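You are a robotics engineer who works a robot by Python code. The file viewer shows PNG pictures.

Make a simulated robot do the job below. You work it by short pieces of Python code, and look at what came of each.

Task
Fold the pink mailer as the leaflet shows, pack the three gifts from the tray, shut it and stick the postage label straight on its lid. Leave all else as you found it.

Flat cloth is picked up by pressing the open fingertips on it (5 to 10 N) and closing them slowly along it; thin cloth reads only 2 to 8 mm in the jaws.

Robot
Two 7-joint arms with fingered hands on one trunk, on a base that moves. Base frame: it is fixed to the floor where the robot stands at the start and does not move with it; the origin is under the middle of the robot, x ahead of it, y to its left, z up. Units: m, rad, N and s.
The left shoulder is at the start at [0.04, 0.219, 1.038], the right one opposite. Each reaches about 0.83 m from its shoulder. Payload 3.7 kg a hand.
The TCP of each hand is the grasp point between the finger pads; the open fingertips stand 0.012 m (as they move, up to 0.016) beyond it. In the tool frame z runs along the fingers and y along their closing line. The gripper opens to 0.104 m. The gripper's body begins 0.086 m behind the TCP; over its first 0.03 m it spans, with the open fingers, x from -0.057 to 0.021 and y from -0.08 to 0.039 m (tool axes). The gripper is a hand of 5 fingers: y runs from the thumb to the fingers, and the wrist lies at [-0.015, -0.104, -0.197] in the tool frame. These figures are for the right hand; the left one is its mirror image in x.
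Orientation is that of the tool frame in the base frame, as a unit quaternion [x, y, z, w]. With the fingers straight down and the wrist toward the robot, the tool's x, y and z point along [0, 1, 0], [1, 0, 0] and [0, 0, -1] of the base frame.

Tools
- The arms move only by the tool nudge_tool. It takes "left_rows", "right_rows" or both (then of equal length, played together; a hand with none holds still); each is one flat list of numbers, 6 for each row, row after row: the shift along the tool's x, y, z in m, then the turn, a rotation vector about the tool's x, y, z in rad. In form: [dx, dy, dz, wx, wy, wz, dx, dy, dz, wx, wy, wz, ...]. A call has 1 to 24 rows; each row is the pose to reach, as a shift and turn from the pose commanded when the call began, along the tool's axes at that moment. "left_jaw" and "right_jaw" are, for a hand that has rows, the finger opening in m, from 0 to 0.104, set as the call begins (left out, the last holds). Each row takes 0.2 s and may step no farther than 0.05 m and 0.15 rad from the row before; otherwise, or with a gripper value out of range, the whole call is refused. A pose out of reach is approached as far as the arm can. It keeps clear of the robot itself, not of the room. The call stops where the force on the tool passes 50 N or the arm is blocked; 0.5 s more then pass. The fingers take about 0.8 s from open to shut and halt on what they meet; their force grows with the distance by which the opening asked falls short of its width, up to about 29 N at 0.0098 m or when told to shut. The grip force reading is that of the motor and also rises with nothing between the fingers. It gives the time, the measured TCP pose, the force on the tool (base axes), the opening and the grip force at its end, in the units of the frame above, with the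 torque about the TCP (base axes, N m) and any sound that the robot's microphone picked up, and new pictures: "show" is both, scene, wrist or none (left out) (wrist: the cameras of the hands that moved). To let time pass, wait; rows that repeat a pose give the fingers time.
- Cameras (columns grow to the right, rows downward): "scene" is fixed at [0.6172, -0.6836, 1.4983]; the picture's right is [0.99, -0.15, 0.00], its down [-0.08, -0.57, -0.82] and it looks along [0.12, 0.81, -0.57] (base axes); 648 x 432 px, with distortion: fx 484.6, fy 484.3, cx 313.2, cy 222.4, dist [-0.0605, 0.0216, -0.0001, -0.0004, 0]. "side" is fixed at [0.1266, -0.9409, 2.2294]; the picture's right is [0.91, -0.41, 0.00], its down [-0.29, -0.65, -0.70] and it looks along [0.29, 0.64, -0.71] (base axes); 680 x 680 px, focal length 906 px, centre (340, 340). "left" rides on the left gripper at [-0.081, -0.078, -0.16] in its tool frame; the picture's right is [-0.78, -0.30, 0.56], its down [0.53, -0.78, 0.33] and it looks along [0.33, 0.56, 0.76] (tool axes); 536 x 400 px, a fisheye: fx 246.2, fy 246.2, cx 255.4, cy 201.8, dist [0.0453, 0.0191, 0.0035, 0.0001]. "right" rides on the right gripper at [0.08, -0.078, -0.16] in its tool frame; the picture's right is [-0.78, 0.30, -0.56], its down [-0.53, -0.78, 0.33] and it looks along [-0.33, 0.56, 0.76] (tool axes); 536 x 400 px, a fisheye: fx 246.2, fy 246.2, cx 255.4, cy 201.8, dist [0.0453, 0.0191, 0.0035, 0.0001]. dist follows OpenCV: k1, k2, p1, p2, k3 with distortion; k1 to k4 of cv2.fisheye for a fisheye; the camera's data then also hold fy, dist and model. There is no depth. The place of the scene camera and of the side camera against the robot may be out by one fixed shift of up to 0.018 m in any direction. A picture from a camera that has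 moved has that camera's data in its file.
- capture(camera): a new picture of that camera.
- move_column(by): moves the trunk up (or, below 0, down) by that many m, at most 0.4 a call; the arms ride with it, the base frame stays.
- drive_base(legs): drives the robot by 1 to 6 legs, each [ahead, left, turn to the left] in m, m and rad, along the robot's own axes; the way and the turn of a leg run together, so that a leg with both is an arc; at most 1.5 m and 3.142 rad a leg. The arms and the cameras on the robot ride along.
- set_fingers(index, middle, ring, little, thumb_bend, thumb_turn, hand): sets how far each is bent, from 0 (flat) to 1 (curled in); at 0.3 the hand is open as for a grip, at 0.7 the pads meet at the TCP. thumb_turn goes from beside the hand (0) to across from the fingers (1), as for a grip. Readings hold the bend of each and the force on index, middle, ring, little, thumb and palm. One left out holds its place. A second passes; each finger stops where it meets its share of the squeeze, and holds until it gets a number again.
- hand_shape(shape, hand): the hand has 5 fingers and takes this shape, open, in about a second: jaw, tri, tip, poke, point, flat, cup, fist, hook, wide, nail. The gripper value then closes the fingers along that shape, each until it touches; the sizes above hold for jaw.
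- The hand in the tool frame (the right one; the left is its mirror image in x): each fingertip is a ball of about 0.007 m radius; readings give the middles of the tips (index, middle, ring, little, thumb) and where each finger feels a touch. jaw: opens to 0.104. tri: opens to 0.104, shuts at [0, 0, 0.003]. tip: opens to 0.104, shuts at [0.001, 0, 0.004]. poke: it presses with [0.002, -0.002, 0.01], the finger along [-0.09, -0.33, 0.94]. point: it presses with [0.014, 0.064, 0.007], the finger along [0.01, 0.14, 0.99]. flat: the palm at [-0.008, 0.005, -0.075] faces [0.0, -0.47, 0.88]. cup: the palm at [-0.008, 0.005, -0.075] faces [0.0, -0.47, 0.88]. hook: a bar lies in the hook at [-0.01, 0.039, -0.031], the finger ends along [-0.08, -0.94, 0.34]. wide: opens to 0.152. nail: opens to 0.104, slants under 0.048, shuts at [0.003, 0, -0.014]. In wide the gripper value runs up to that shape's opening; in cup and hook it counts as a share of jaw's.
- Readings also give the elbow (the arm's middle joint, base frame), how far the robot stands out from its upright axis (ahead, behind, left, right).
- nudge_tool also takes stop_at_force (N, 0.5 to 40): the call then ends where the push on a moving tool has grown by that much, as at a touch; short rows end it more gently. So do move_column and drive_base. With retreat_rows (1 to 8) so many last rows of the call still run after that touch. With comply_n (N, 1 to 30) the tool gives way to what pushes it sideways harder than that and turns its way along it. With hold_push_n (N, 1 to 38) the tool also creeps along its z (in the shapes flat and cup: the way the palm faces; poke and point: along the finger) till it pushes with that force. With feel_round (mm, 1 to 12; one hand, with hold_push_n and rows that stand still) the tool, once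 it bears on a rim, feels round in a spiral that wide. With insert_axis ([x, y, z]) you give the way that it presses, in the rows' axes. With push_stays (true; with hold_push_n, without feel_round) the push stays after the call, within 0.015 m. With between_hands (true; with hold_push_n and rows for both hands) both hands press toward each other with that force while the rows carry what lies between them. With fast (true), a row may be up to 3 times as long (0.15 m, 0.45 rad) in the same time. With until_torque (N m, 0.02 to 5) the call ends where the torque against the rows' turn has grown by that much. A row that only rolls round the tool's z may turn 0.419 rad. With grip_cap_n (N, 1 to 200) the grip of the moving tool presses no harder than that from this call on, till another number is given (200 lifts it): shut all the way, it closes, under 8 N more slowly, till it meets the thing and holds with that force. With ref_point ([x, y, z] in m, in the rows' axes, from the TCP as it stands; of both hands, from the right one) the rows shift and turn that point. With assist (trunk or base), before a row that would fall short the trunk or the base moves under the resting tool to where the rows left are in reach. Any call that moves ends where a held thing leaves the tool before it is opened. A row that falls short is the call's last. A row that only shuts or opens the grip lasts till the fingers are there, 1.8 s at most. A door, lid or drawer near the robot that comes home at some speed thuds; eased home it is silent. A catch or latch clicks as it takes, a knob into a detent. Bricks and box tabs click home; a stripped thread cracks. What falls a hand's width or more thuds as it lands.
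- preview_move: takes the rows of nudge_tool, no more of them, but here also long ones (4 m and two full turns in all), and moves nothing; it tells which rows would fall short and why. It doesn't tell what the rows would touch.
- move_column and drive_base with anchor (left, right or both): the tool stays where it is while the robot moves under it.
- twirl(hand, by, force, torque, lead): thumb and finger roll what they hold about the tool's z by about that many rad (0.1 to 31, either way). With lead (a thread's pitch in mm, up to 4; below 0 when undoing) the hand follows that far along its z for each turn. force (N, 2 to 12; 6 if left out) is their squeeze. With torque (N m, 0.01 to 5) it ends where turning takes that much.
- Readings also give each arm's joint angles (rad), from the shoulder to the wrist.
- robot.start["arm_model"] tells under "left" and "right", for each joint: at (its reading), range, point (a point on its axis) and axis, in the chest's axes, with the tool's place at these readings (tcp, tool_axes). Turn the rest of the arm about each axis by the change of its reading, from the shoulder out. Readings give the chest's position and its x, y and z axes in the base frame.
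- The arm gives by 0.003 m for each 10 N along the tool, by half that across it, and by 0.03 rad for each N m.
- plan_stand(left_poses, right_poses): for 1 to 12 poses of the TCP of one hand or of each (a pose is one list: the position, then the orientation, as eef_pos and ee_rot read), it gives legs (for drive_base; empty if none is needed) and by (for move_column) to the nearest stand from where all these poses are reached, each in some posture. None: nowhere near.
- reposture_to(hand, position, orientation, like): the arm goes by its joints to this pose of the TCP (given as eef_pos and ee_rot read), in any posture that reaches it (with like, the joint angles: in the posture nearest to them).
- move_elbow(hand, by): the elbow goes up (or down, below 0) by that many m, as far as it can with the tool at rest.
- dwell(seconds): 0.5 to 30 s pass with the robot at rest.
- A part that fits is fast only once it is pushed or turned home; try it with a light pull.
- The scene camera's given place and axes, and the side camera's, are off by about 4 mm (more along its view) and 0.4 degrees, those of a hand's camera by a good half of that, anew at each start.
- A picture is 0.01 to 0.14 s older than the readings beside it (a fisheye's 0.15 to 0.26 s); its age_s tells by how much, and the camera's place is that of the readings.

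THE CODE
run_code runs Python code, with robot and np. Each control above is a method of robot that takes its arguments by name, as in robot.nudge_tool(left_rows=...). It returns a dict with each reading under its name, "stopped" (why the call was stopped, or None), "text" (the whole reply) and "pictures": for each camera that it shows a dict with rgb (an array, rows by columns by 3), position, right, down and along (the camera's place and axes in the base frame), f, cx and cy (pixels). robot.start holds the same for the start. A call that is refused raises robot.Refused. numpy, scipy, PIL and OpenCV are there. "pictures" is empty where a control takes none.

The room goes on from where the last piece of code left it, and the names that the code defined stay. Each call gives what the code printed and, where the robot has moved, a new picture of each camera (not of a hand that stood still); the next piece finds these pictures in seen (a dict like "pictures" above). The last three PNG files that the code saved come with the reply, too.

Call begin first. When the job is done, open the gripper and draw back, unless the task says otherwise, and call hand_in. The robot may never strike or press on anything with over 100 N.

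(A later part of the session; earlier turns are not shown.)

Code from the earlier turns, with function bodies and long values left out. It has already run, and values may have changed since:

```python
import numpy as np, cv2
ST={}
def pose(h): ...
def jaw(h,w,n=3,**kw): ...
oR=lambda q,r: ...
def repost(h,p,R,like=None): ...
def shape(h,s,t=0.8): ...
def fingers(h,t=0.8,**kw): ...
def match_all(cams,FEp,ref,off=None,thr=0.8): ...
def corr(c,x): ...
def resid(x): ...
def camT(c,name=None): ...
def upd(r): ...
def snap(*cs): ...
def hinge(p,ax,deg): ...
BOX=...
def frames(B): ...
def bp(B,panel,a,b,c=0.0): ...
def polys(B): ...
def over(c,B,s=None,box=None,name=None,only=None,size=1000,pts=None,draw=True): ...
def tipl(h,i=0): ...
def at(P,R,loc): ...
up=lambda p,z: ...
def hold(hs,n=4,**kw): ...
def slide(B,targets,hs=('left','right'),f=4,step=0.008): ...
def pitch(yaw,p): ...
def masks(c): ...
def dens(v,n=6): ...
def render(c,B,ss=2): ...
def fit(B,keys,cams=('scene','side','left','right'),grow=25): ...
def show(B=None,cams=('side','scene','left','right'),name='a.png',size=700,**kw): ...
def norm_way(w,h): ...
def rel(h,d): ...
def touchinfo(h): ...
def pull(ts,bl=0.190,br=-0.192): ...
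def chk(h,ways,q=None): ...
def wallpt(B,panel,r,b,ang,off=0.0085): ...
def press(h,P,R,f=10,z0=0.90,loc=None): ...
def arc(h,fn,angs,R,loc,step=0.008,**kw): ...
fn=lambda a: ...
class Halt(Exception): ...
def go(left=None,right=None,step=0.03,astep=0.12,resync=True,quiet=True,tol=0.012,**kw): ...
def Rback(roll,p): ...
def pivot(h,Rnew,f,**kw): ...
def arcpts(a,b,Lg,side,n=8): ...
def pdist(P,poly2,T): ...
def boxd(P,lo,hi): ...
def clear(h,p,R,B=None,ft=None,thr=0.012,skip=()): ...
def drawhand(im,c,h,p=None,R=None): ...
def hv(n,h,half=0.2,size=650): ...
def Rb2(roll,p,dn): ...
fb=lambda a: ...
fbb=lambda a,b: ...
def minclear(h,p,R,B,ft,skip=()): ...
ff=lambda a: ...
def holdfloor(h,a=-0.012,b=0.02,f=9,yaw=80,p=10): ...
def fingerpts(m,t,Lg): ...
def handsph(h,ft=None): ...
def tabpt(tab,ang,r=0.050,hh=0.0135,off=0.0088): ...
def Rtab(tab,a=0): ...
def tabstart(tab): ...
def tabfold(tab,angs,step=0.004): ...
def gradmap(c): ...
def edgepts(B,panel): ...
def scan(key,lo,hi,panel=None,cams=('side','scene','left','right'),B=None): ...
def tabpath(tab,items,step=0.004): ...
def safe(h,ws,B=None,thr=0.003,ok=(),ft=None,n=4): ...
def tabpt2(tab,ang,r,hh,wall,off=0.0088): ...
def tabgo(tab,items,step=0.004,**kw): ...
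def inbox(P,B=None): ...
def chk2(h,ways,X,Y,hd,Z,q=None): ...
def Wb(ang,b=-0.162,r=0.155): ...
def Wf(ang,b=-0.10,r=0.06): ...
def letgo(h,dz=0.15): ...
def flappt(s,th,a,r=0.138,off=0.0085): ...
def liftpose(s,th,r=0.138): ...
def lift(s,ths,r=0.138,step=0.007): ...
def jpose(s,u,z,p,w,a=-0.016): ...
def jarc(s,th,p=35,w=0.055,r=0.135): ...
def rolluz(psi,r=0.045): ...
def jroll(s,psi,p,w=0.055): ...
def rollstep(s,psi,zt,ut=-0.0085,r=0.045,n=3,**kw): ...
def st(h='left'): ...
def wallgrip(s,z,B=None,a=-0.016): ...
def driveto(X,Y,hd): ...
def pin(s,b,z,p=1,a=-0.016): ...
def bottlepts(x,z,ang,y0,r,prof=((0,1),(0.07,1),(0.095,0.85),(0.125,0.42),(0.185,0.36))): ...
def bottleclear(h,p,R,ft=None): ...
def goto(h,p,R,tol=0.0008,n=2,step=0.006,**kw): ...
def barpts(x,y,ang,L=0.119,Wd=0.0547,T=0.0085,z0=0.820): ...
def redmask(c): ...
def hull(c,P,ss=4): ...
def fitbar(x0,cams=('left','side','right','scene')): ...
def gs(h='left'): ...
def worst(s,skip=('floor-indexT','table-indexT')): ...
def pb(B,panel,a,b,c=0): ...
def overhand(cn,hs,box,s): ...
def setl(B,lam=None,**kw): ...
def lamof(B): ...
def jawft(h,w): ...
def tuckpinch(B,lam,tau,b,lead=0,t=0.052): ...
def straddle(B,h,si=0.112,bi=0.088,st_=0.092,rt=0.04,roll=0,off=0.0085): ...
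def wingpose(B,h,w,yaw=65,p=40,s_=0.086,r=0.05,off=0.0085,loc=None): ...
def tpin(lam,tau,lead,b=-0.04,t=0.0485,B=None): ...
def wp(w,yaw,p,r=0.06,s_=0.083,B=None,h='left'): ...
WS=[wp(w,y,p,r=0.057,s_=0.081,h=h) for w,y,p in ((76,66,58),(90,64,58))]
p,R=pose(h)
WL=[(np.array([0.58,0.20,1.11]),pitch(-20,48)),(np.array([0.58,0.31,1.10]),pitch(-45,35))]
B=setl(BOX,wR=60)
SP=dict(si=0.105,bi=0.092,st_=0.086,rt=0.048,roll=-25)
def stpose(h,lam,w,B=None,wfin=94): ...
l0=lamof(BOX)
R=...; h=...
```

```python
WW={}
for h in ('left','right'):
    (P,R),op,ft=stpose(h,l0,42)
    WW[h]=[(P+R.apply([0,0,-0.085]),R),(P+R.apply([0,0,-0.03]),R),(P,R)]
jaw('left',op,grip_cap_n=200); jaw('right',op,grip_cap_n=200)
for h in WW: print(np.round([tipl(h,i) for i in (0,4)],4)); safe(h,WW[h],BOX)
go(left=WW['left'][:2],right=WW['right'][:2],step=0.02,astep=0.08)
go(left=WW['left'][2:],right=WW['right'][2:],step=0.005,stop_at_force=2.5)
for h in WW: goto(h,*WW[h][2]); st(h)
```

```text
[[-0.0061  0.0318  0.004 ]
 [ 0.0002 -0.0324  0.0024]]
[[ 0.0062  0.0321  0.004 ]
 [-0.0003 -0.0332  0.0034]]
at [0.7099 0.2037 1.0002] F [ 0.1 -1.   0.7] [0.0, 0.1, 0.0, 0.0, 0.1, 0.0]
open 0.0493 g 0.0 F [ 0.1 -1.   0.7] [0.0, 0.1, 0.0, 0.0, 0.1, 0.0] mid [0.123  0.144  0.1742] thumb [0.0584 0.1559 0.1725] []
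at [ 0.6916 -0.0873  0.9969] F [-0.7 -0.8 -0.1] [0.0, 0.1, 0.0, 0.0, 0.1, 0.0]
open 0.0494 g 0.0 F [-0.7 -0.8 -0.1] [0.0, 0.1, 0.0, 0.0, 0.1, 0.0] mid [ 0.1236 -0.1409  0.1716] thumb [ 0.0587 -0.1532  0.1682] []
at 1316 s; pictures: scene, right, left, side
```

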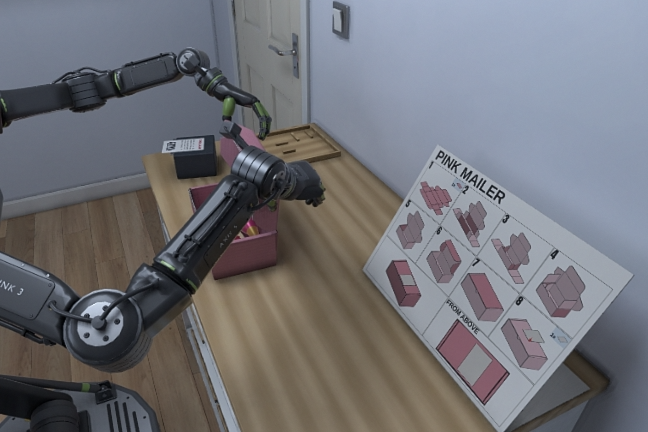

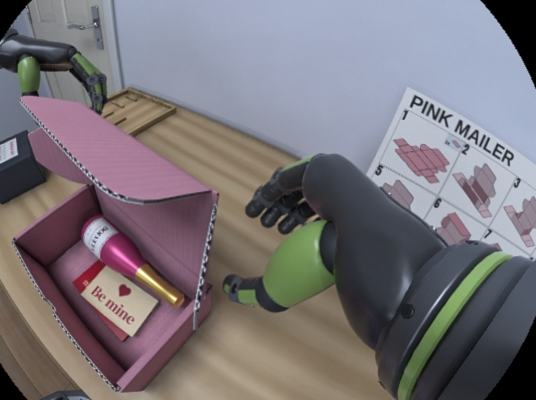

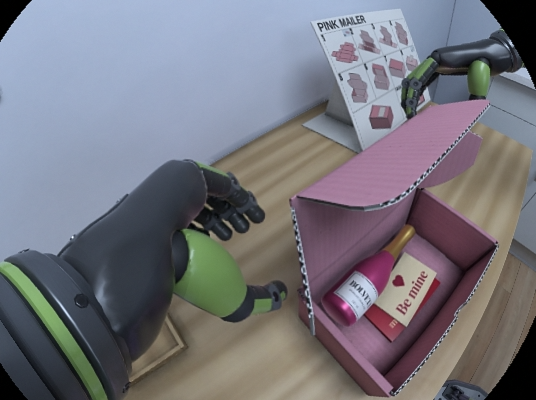

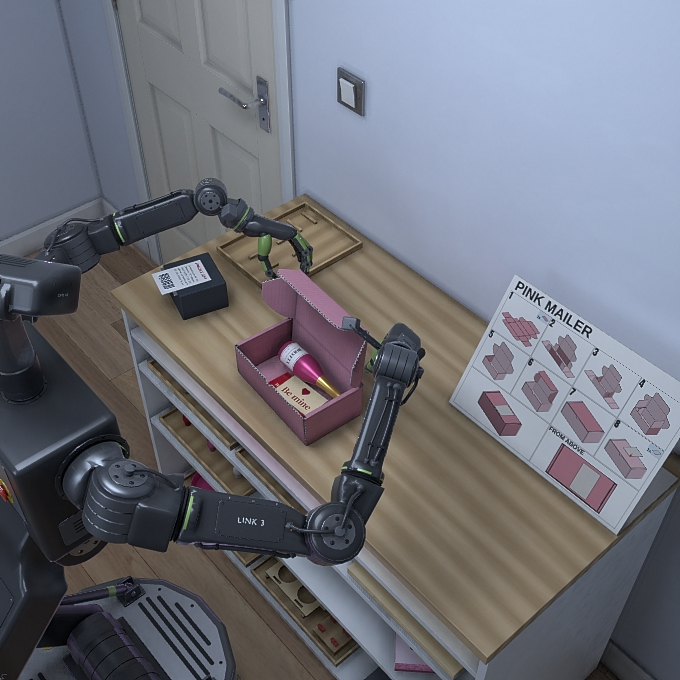

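```python
def both(seq,**kw):
    return go(left=[stpose('left',l,w)[0] for l,w in seq],right=[stpose('right',l,w)[0] for l,w in seq],**kw)
both([(l0,55),(l0,68),(l0,80),(l0,92)],step=0.003,stop_at_force=6); st('left'); st('right')
print(ST.get('left_touch'),ST.get('right_touch'))
snap('scene','side','left','right')
B=setl(BOX,wR=90,wL=90)
fit(B,['x','y','yaw','lid'],grow=10); print(lamof(B))
scan('wR',70,105,B=B); scan('wL',70,105,B=B)
show(B)
```

```text
open 0.0499 g 0.1 F [-0.5  1.9  0.2] [0.0, 0.0, 0.0, 0.0, 1.6, 0.0] mid [0.0998 0.1062 0.1757] thumb [0.035  0.1181 0.1738] []
open 0.0498 g 0.1 F [ 0.9 -2.3  0.6] [0.0, 0.0, 0.1, 0.1, 1.5, 0.0] mid [ 0.0992 -0.1072  0.1765] thumb [ 0.0343 -0.1195  0.1736] []
[None, None, None, None, [-0.0055, -0.0309, 0.007]] [None, None, None, None, [0.0045, -0.0309, 0.0063]]
{'x': 0.6104, 'y': 0.0637, 'yaw': -3.84, 'lid': -2.9106} 14319 -> 10430
-5.481597242738975
wR 89.0 {'side': (89.0, 0.66), 'scene': (82.0, 0.66), 'left': (92.0, 0.76), 'right': (89.0, 0.86)}
wL 92.0 {'side': (95.0, 0.88), 'scene': (105.0, 0.25), 'left': (91.0, 0.71), 'right': (96.0, 0.57)}
at 1320 s; pictures: scene, right, left, side, a.png
```

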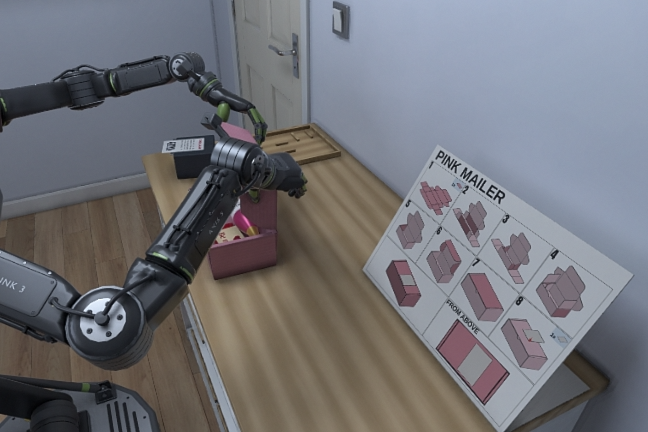

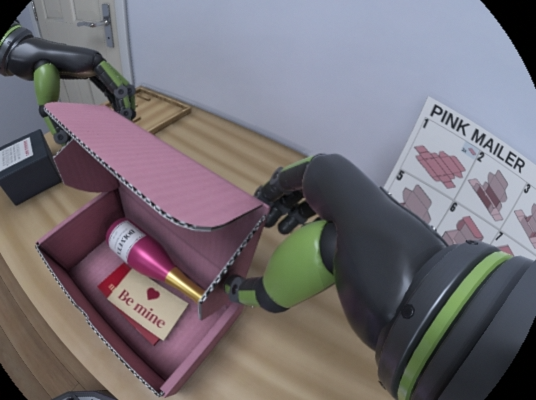

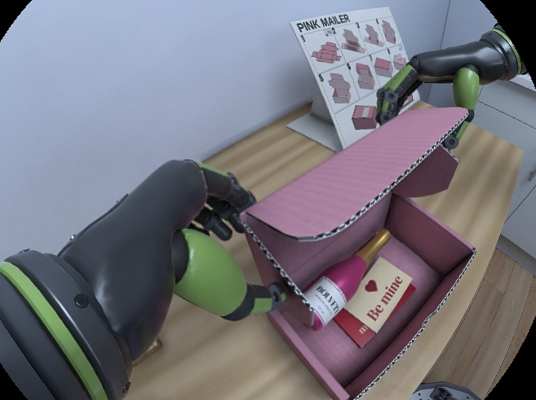

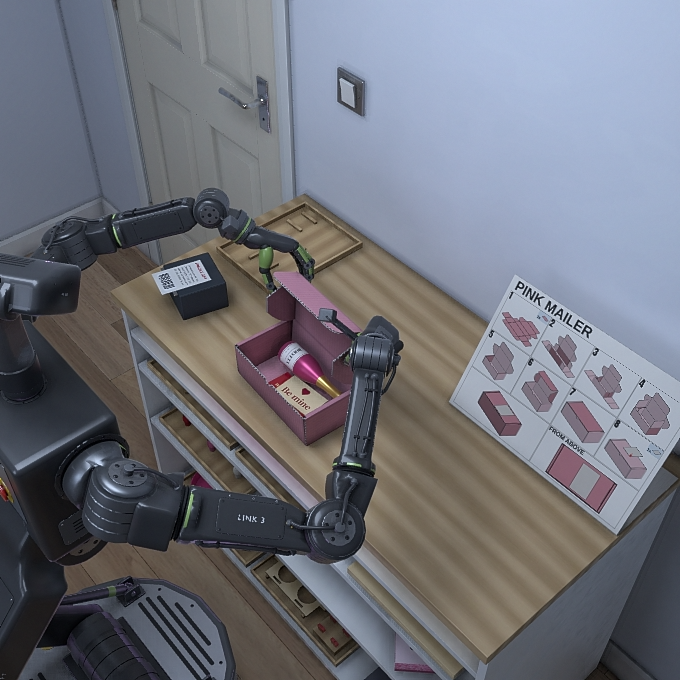

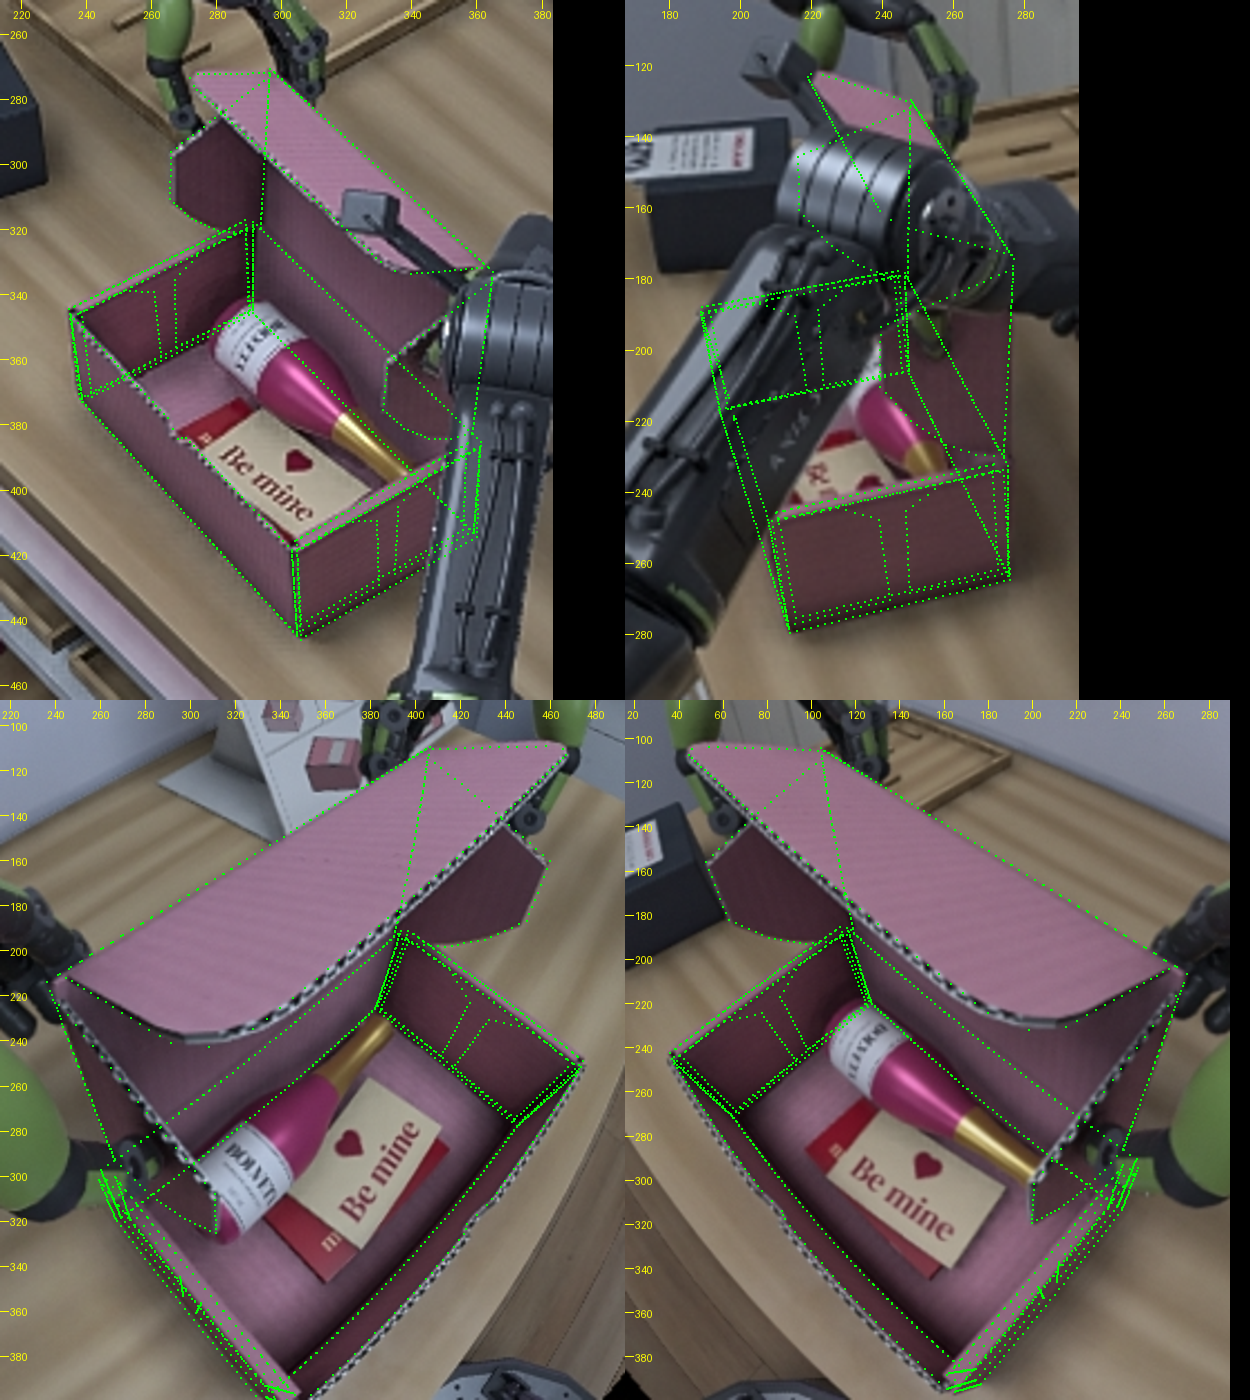

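```python
BOX.update(x=B['x'],y=B['y'],yaw=B['yaw'])
def both2(seq,**kw):
    return go(left=[stpose('left',l,wl)[0] for l,wl,wr in seq],right=[stpose('right',l,wr)[0] for l,wl,wr in seq],**kw)
both2([(-6,93.5,95),(0,93.5,95.5),(7,93.5,95.5),(14,93.5,95.5),(20,93.5,95.5)],step=0.004,astep=0.04,stop_at_force=5); st('left'); st('right')
snap('scene','side','left','right')
B=setl(BOX,20,wR=92,wL=92)
fit(B,['x','y','yaw','lid'],grow=10); print(lamof(B))
scan('wR',80,105,B=B,cams=('right','side')); scan('wL',80,105,B=B,cams=('left','side'))
show(B)
```

```text
open 0.0503 g 0.1 F [0.9 1.5 0.6] [1.5, 0.0, 0.1, 0.1, 1.3, 0.0] mid [0.0518 0.1042 0.1813] thumb [-0.0056  0.1159  0.1476] []
open 0.0499 g 0.1 F [ 0.4 -1.   0.2] [0.6, 0.0, 0.0, 0.1, 1.2, 0.0] mid [ 0.0515 -0.1036  0.181 ] thumb [-0.0043 -0.1164  0.1483] []
{'x': 0.6082, 'y': 0.0633, 'yaw': -3.1642, 'lid': 19.2223} 13663 -> 11011
16.651300989321047
wR 96.0 {'right': (96.0, 0.66), 'side': (105.0, 0.34)}
wL 90.0 {'left': (90.0, 0.62), 'side': (91.0, 0.54)}
at 1323 s; pictures: scene, right, left, side, a.png
```

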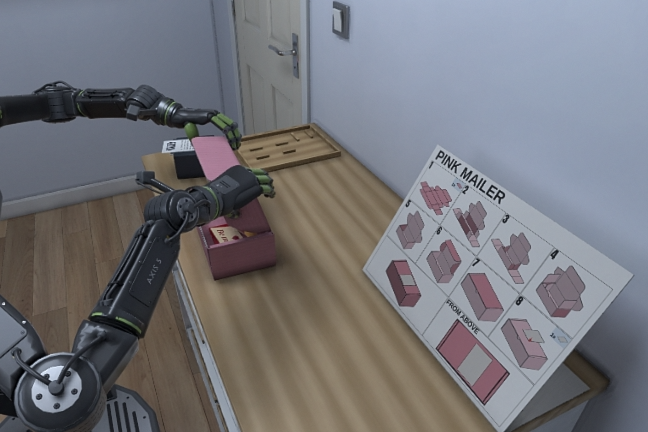

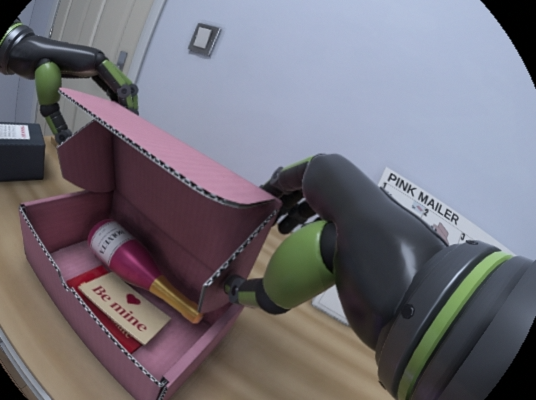

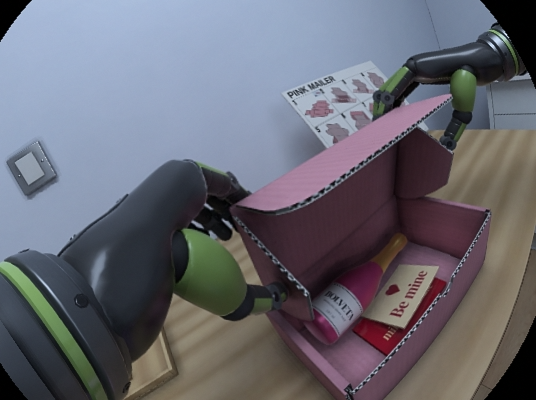

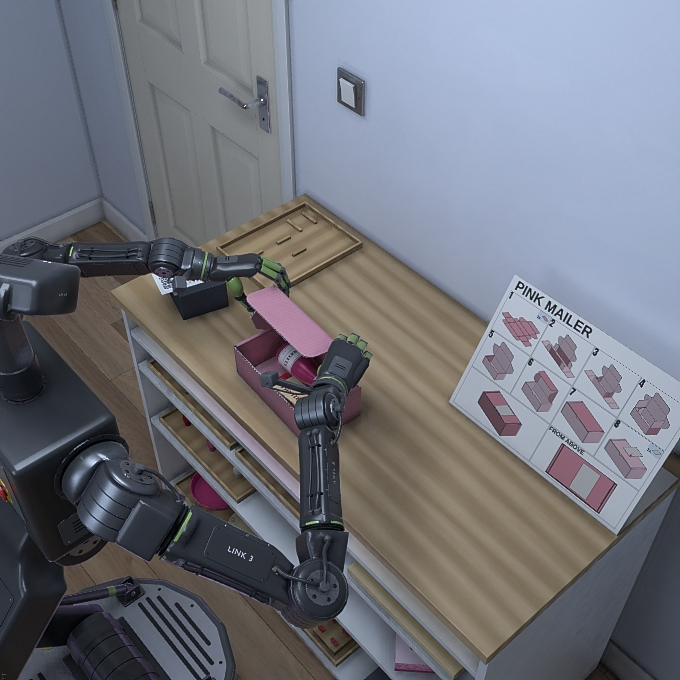

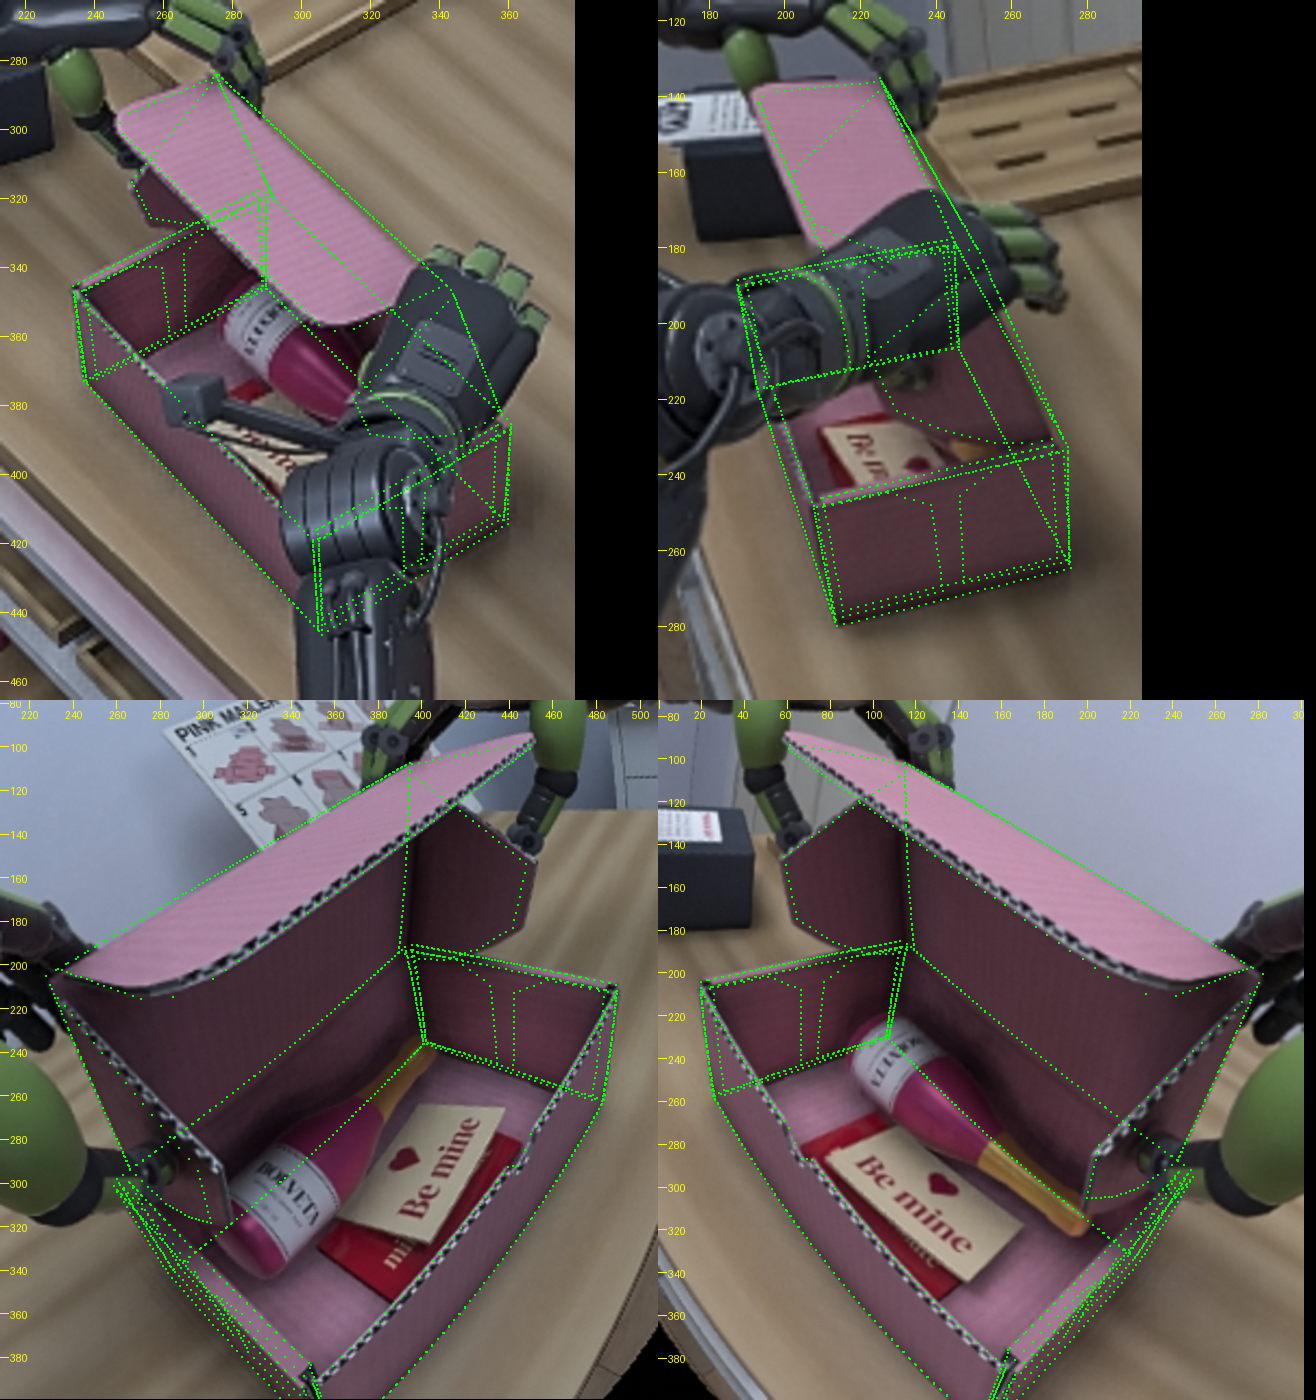

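```python
both2([(26,93.5,95),(31,93.5,95),(37,93.5,95)],step=0.003,astep=0.04,stop_at_force=3); st('left'); st('right')
snap('scene','side','left','right')
B=setl(BOX,35,wR=93,wL=93)
fit(B,['x','y','yaw','lid','back'],grow=10); print(lamof(B))
show(B)
```

```text
open 0.0501 g 0.1 F [ 1.3 -0.1  0.5] [1.7, 0.0, 0.0, 0.0, 0.9, 0.0] mid [0.0223 0.1058 0.1685] thumb [-0.0216  0.1176  0.1216] []
open 0.0497 g 0.2 F [-0.5 -0.9  0.7] [1.2, 0.0, 0.1, 0.0, 1.1, 0.1] mid [ 0.0225 -0.1045  0.1701] thumb [-0.0221 -0.117   0.1219] []
{'x': 0.6076, 'y': 0.0634, 'yaw': -3.2449, 'lid': 31.8112, 'back': 91.4372} 9050 -> 5988
33.24839879724691
at 1326 s; pictures: scene, right, left, side, a.png
```

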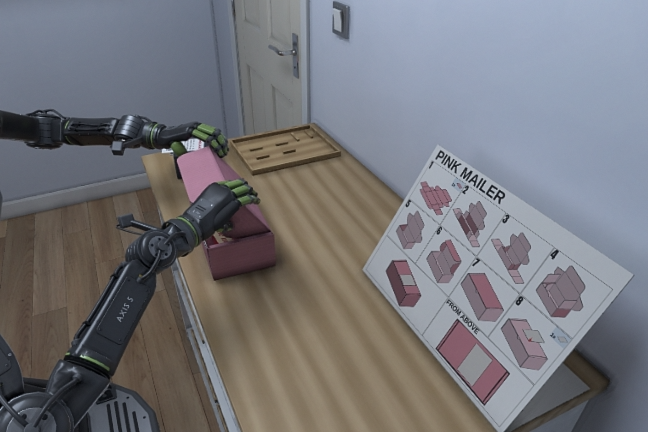

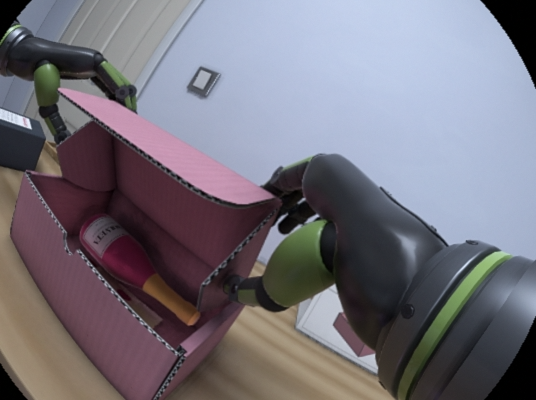

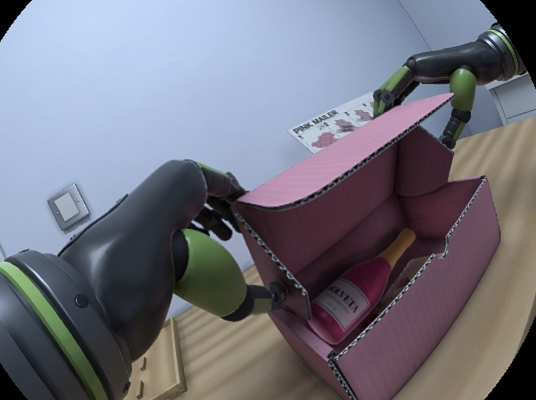

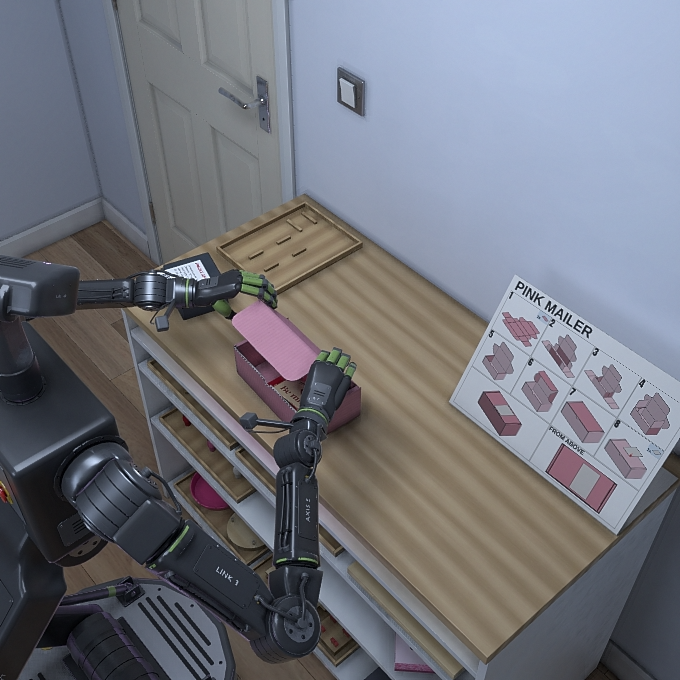

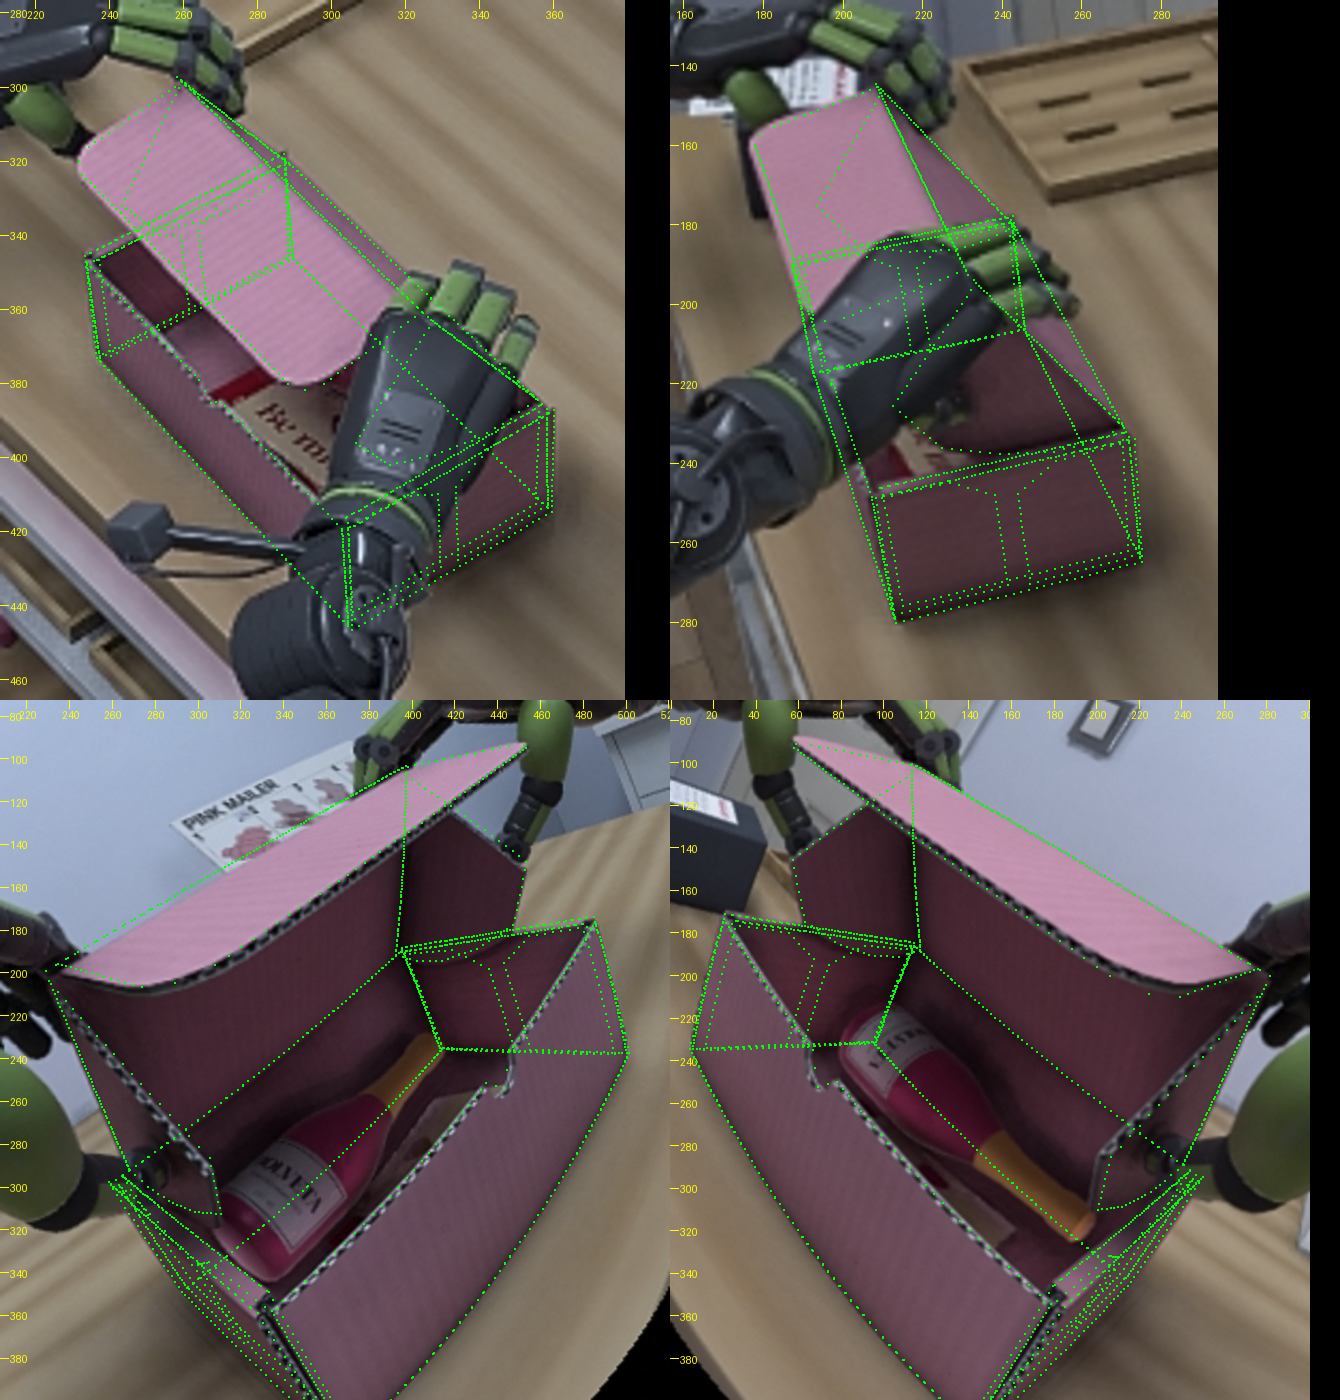

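```python
BOX.update(x=B['x'],y=B['y'],yaw=B['yaw'],back=B['back'])
both2([(37,93.5,94.5),(42,93,94),(47,92,93)],step=0.003,astep=0.04,stop_at_force=3); st('left'); st('right')
snap('scene','side','left','right')
B=setl(BOX,46,wR=92,wL=92)
fit(B,['x','y','yaw','lid','back','tuck'],grow=10); print(lamof(B))
show(B)
```

```text
open 0.0497 g 0.0 F [0.1 0.1 2. ] [1.5, 0.0, 0.0, 0.0, 0.9, 0.0] mid [0.0046 0.1075 0.1592] thumb [-0.0304  0.1193  0.1053] []
open 0.0499 g 0.0 F [-0.6 -1.1  1.4] [0.8, 0.1, 0.0, 0.0, 1.0, 0.0] mid [ 0.0032 -0.1061  0.161 ] thumb [-0.0321 -0.118   0.1066] []
{'x': 0.6001, 'y': 0.0639, 'yaw': -2.5208, 'lid': 43.3626, 'back': 90.9837, 'tuck': 66.7766} 10480 -> 3905
44.346263041818204
at 1329 s; pictures: scene, right, left, side, a.png
```

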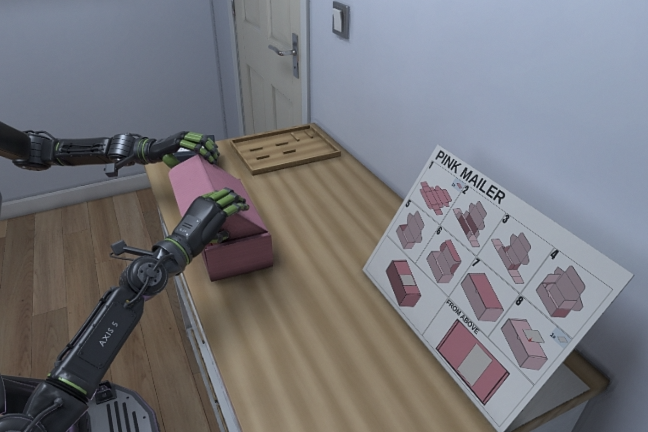

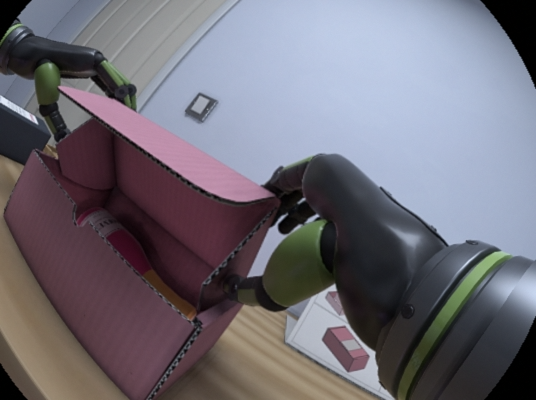

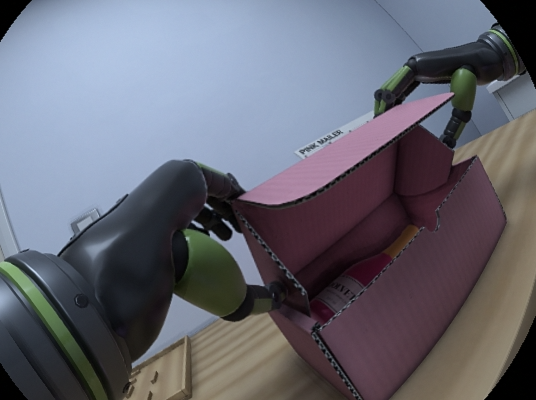

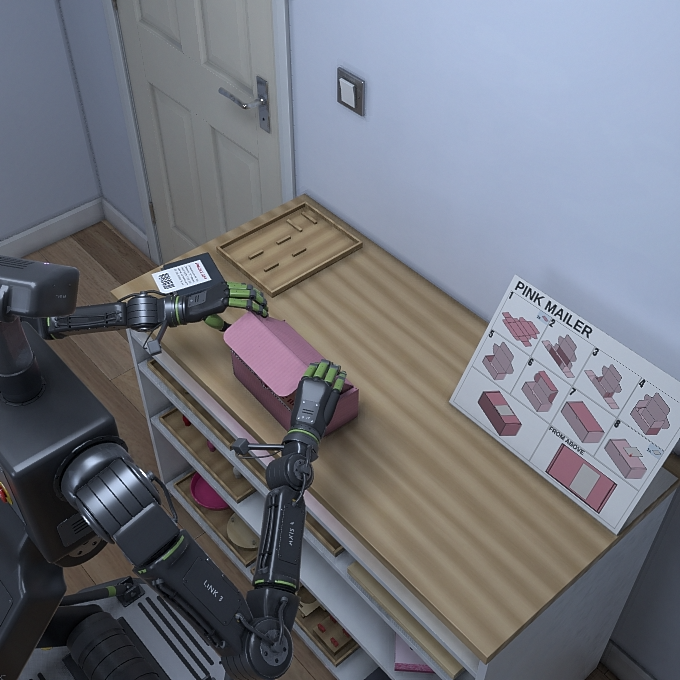

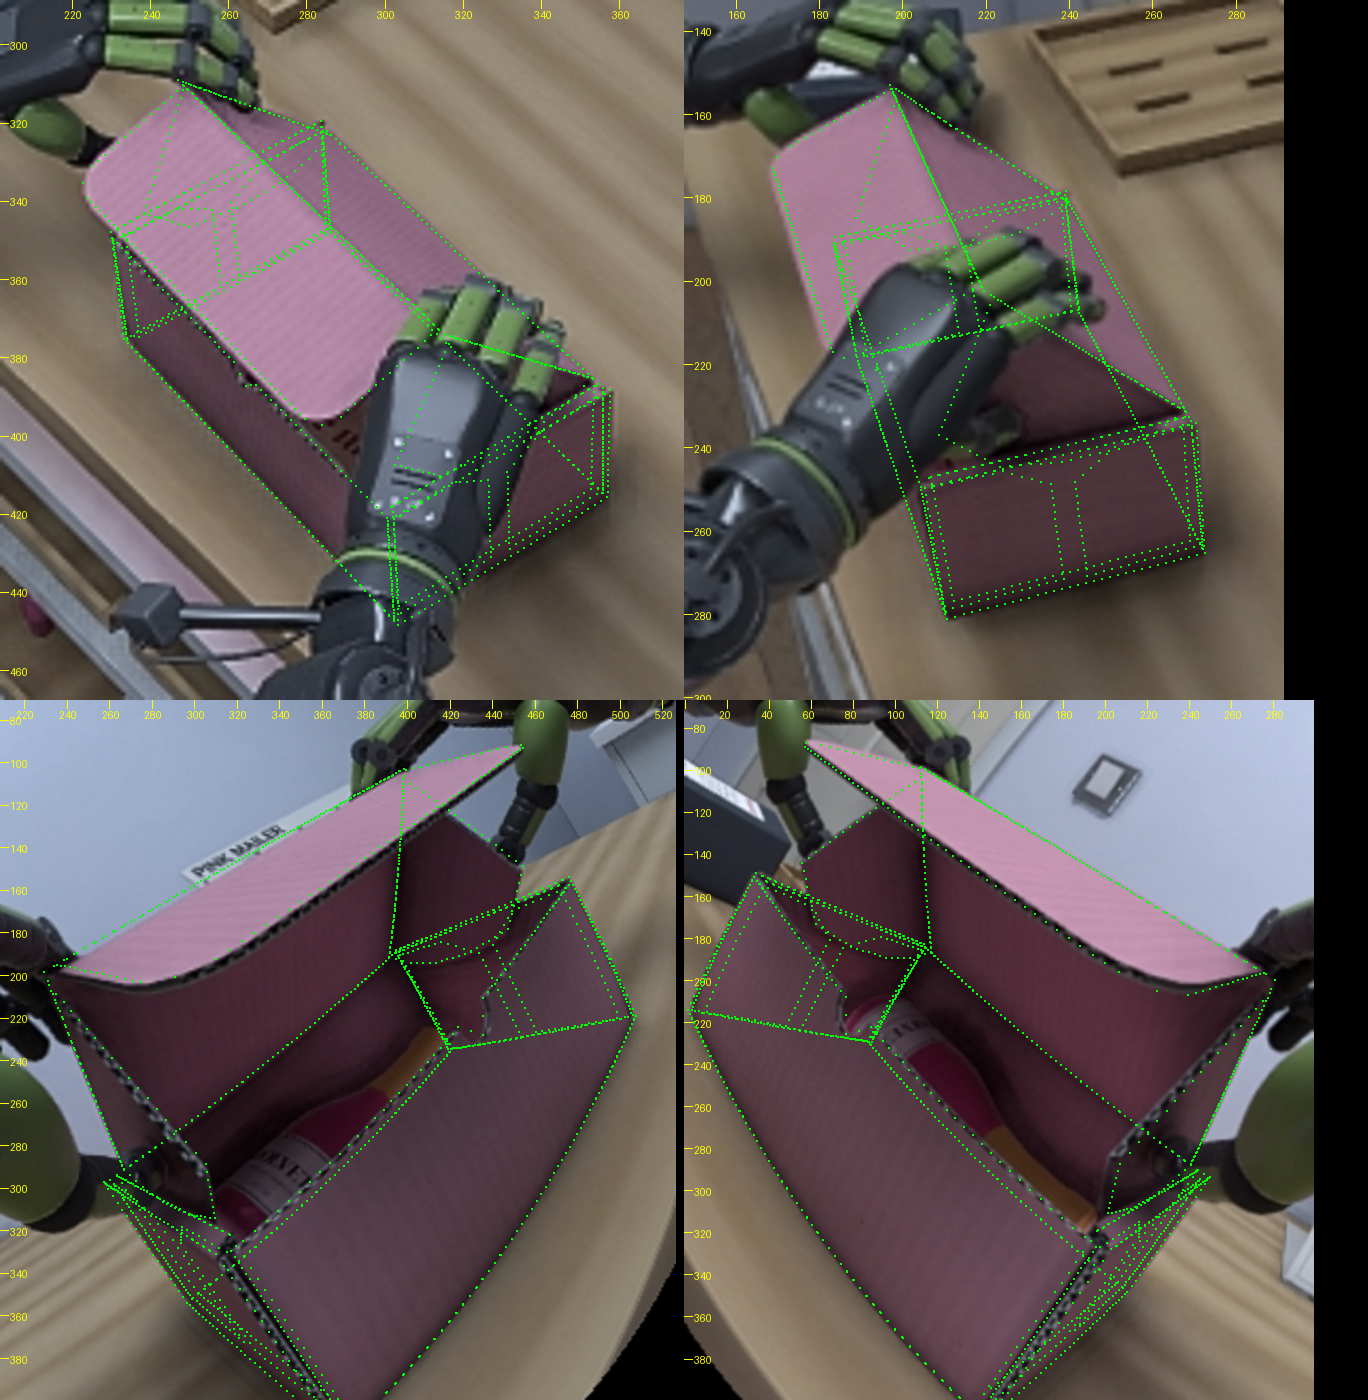

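```python
BOX.update(B); BOX.update(wL=89,wR=89)
def wedge(B,lam,tau,s_=0.085,t=0.055,b=-0.003,gf=0.0085,gt=0.0085,h='left'):
    Bq=setl(B,lam,tuck=tau)
    F=bp(Bq,'lid',0.150+s_,b,-gf); T=bp(Bq,'tuck',0.281+t,b,-gt)
    d=inbox(F,B)-inbox(T,B); dist=np.hypot(d[0],d[2]); p=np.degrees(np.arctan2(d[2],d[0]))
    R=pitch(B['yaw'],p+np.degrees(0.0014/dist)); op=dist-0.015; ft=jawft(h,op)
    return (T-R.apply(ft[4]),R),op,ft,Bq,p
lam=lamof(BOX)
for l,t,g in ((lam,67,0.015),(lam,67,0.0085),(46,85,0.0085),(49,100,0.0085),(52,106,0.0085),(56,107,0.0085),(60,107,0.0085),(64,106,0.0085)):
    (P,R),op,ft,Bq,p=wedge(BOX,l,t,gf=g,gt=g)
    tip=pb(Bq,'tuck',0.356,0,-0.0015)
    print(round(l),t,'op %.4f pitch %.0f'%(op,p),np.round(P,3),'tip',np.round(tip,4),clear('left',P,R,Bq,ft=ft,thr=0.01))
print('front top inner',pb(BOX,'front',-0.149,0.05,0.0015))
chk('left',[wedge(BOX,l,t)[0] for l,t in ((44,67),(49,100),(60,107))])
```

```text
44 67 op 0.0859 pitch -9 [0.568 0.062 0.986] tip [-0.0959 -0.      0.1503] lid-middleT 6, lid-indexT 6, lid-ringT 10, tuck-thumbT 6
44 67 op 0.0787 pitch -9 [0.567 0.062 0.981] tip [-0.0959 -0.      0.1503] lid-middleT -0, lid-indexT -0, lid-ringT 3, tuck-thumbT -0
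46 85 op 0.0712 pitch 3 [0.568 0.062 0.97 ] tip [-0.0857 -0.      0.1254] lid-indexT -0, lid-middleT -0, lid-ringT 3, tuck-thumbT -0
49 100 op 0.0632 pitch 14 [0.569 0.062 0.959] tip [-0.0727 -0.      0.1049] lid-indexT -0, lid-middleT -0, lid-ringT 2, tuck-thumbT -0
52 106 op 0.0597 pitch 21 [0.568 0.062 0.952] tip [-0.0666  0.      0.0942] lid-middleT -0, lid-indexT -0, lid-ringT 2, lid-littleT 10, tuck-thumbT -0
56 107 op 0.0591 pitch 25 [0.565 0.062 0.945] tip [-0.0659 -0.      0.0845] lid-middleT -0, lid-indexT -0, lid-ringT 2, lid-littleT 10, tuck-thumbT -0
60 107 op 0.0591 pitch 29 [0.563 0.063 0.938] tip [-0.0657  0.      0.0752] front-thumbT 8, lid-indexT -0, lid-middleT -0, lid-ringT 2, lid-littleT 10, tuck-thumbT -0
64 106 op 0.0597 pitch 33 [0.56  0.063 0.931] tip [-0.0662  0.      0.0663] front-thumbT 0, lid-indexT -0, lid-middleT -0, lid-ringT 2, lid-littleT 10, tuck-thumbT -0
front top inner [-0.0674  0.05    0.0815]
left err 0.0002 q [ 1.22  0.13 -0.92  1.68  0.71 -1.96  1.02] elbow [0.41 0.31 1.03] wrist [0.49 0.08 1.19]
left err 0.0001 q [ 1.11  0.25 -1.12  1.99  0.32 -1.8   1.17] elbow [0.39 0.35 1.  ] wrist [0.42 0.08 1.12]
left err 0.0000 q [ 1.03  0.32 -1.31  2.11 -0.05 -1.71  1.3 ] elbow [0.38 0.37 0.98] wrist [0.37 0.09 1.06]
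at 1329 s; pictures: none, as the robot has not moved
```

```python
h='left'
jaw(h,0.072,n=3); st(h); st('right')
p,R=pose(h)
w1=(p+R.apply([0,0,-0.03])+[0,0.015,0.02],R)
(P,Rw),op,ft,Bq,pp=wedge(BOX,lam,67,gf=0.016,gt=0.016)
w2=(np.array([0.565,0.20,1.06]),pitch(-25,25))
w3=(P+[0,0.03,0.085],pitch(BOX['yaw'],0))
w4=(P+[0,0,0.05],Rw)
WL=[w1,w2,w3,w4]
chk(h,WL); safe(h,WL,BOX,thr=0.001)
go(left=[w1],step=0.008); st('right')
go(left=[w2,w3,w4],step=0.02,astep=0.08,left_jaw=op); st('right')
snap('scene','side','left','right')
B=dict(BOX)
fit(B,['x','y','yaw','lid','back','tuck'],grow=10); print(lamof(B))
show(B)
```

```text
open 0.0717 g 0.1 F [0.4 0.8 0.6] [0.0, 0.1, 0.0, 0.0, 0.7, 0.1] mid [0.0176 0.1039 0.1683] thumb [-0.0262  0.1228  0.0954] []
open 0.0498 g 0.1 F [ 0.6 -0.4  1.8] [2.1, 0.0, 0.1, 0.1, 1.0, 0.0] mid [ 0.0096 -0.1062  0.1613] thumb [-0.0252 -0.1183  0.1063] []
left err 0.0002 q [ 0.36  1.   -0.56  2.12  0.35 -0.1   0.69] elbow [0.19 0.55 0.97] wrist [0.41 0.36 1.01]
left err 0.0000 q [ 1.13  0.89 -0.79  2.23  0.88 -1.25  0.72] elbow [0.31 0.52 1.05] wrist [0.41 0.29 1.19]
left err 0.0000 q [ 1.48  0.27 -0.99  1.78  0.9  -1.93  1.11] elbow [0.42 0.36 1.11] wrist [0.46 0.11 1.27]
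left err 0.0002 q [ 1.45  0.18 -1.02  1.62  0.94 -1.92  1.11] elbow [0.43 0.33 1.1 ] wrist [0.49 0.08 1.25]
open 0.0504 g 0.1 F [ 0.5 -0.9  1.7] [2.0, 0.1, 0.1, 0.0, 0.7, 0.0] mid [ 0.0097 -0.1065  0.1611] thumb [-0.0255 -0.1187  0.107 ] []
open 0.0496 g 0.1 F [ 0.8 -0.2  1.8] [1.9, 0.1, 0.0, 0.0, 1.0, 0.0] mid [ 0.0104 -0.1077  0.1608] thumb [-0.0248 -0.1194  0.1058] []
{'x': 0.5998, 'y': 0.0626, 'yaw': -3.1254, 'lid': 41.9551, 'back': 91.6947, 'tuck': 64.965} 4006 -> 2964
43.649825526879816
at 1336 s; pictures: scene, left, side, a.png
```

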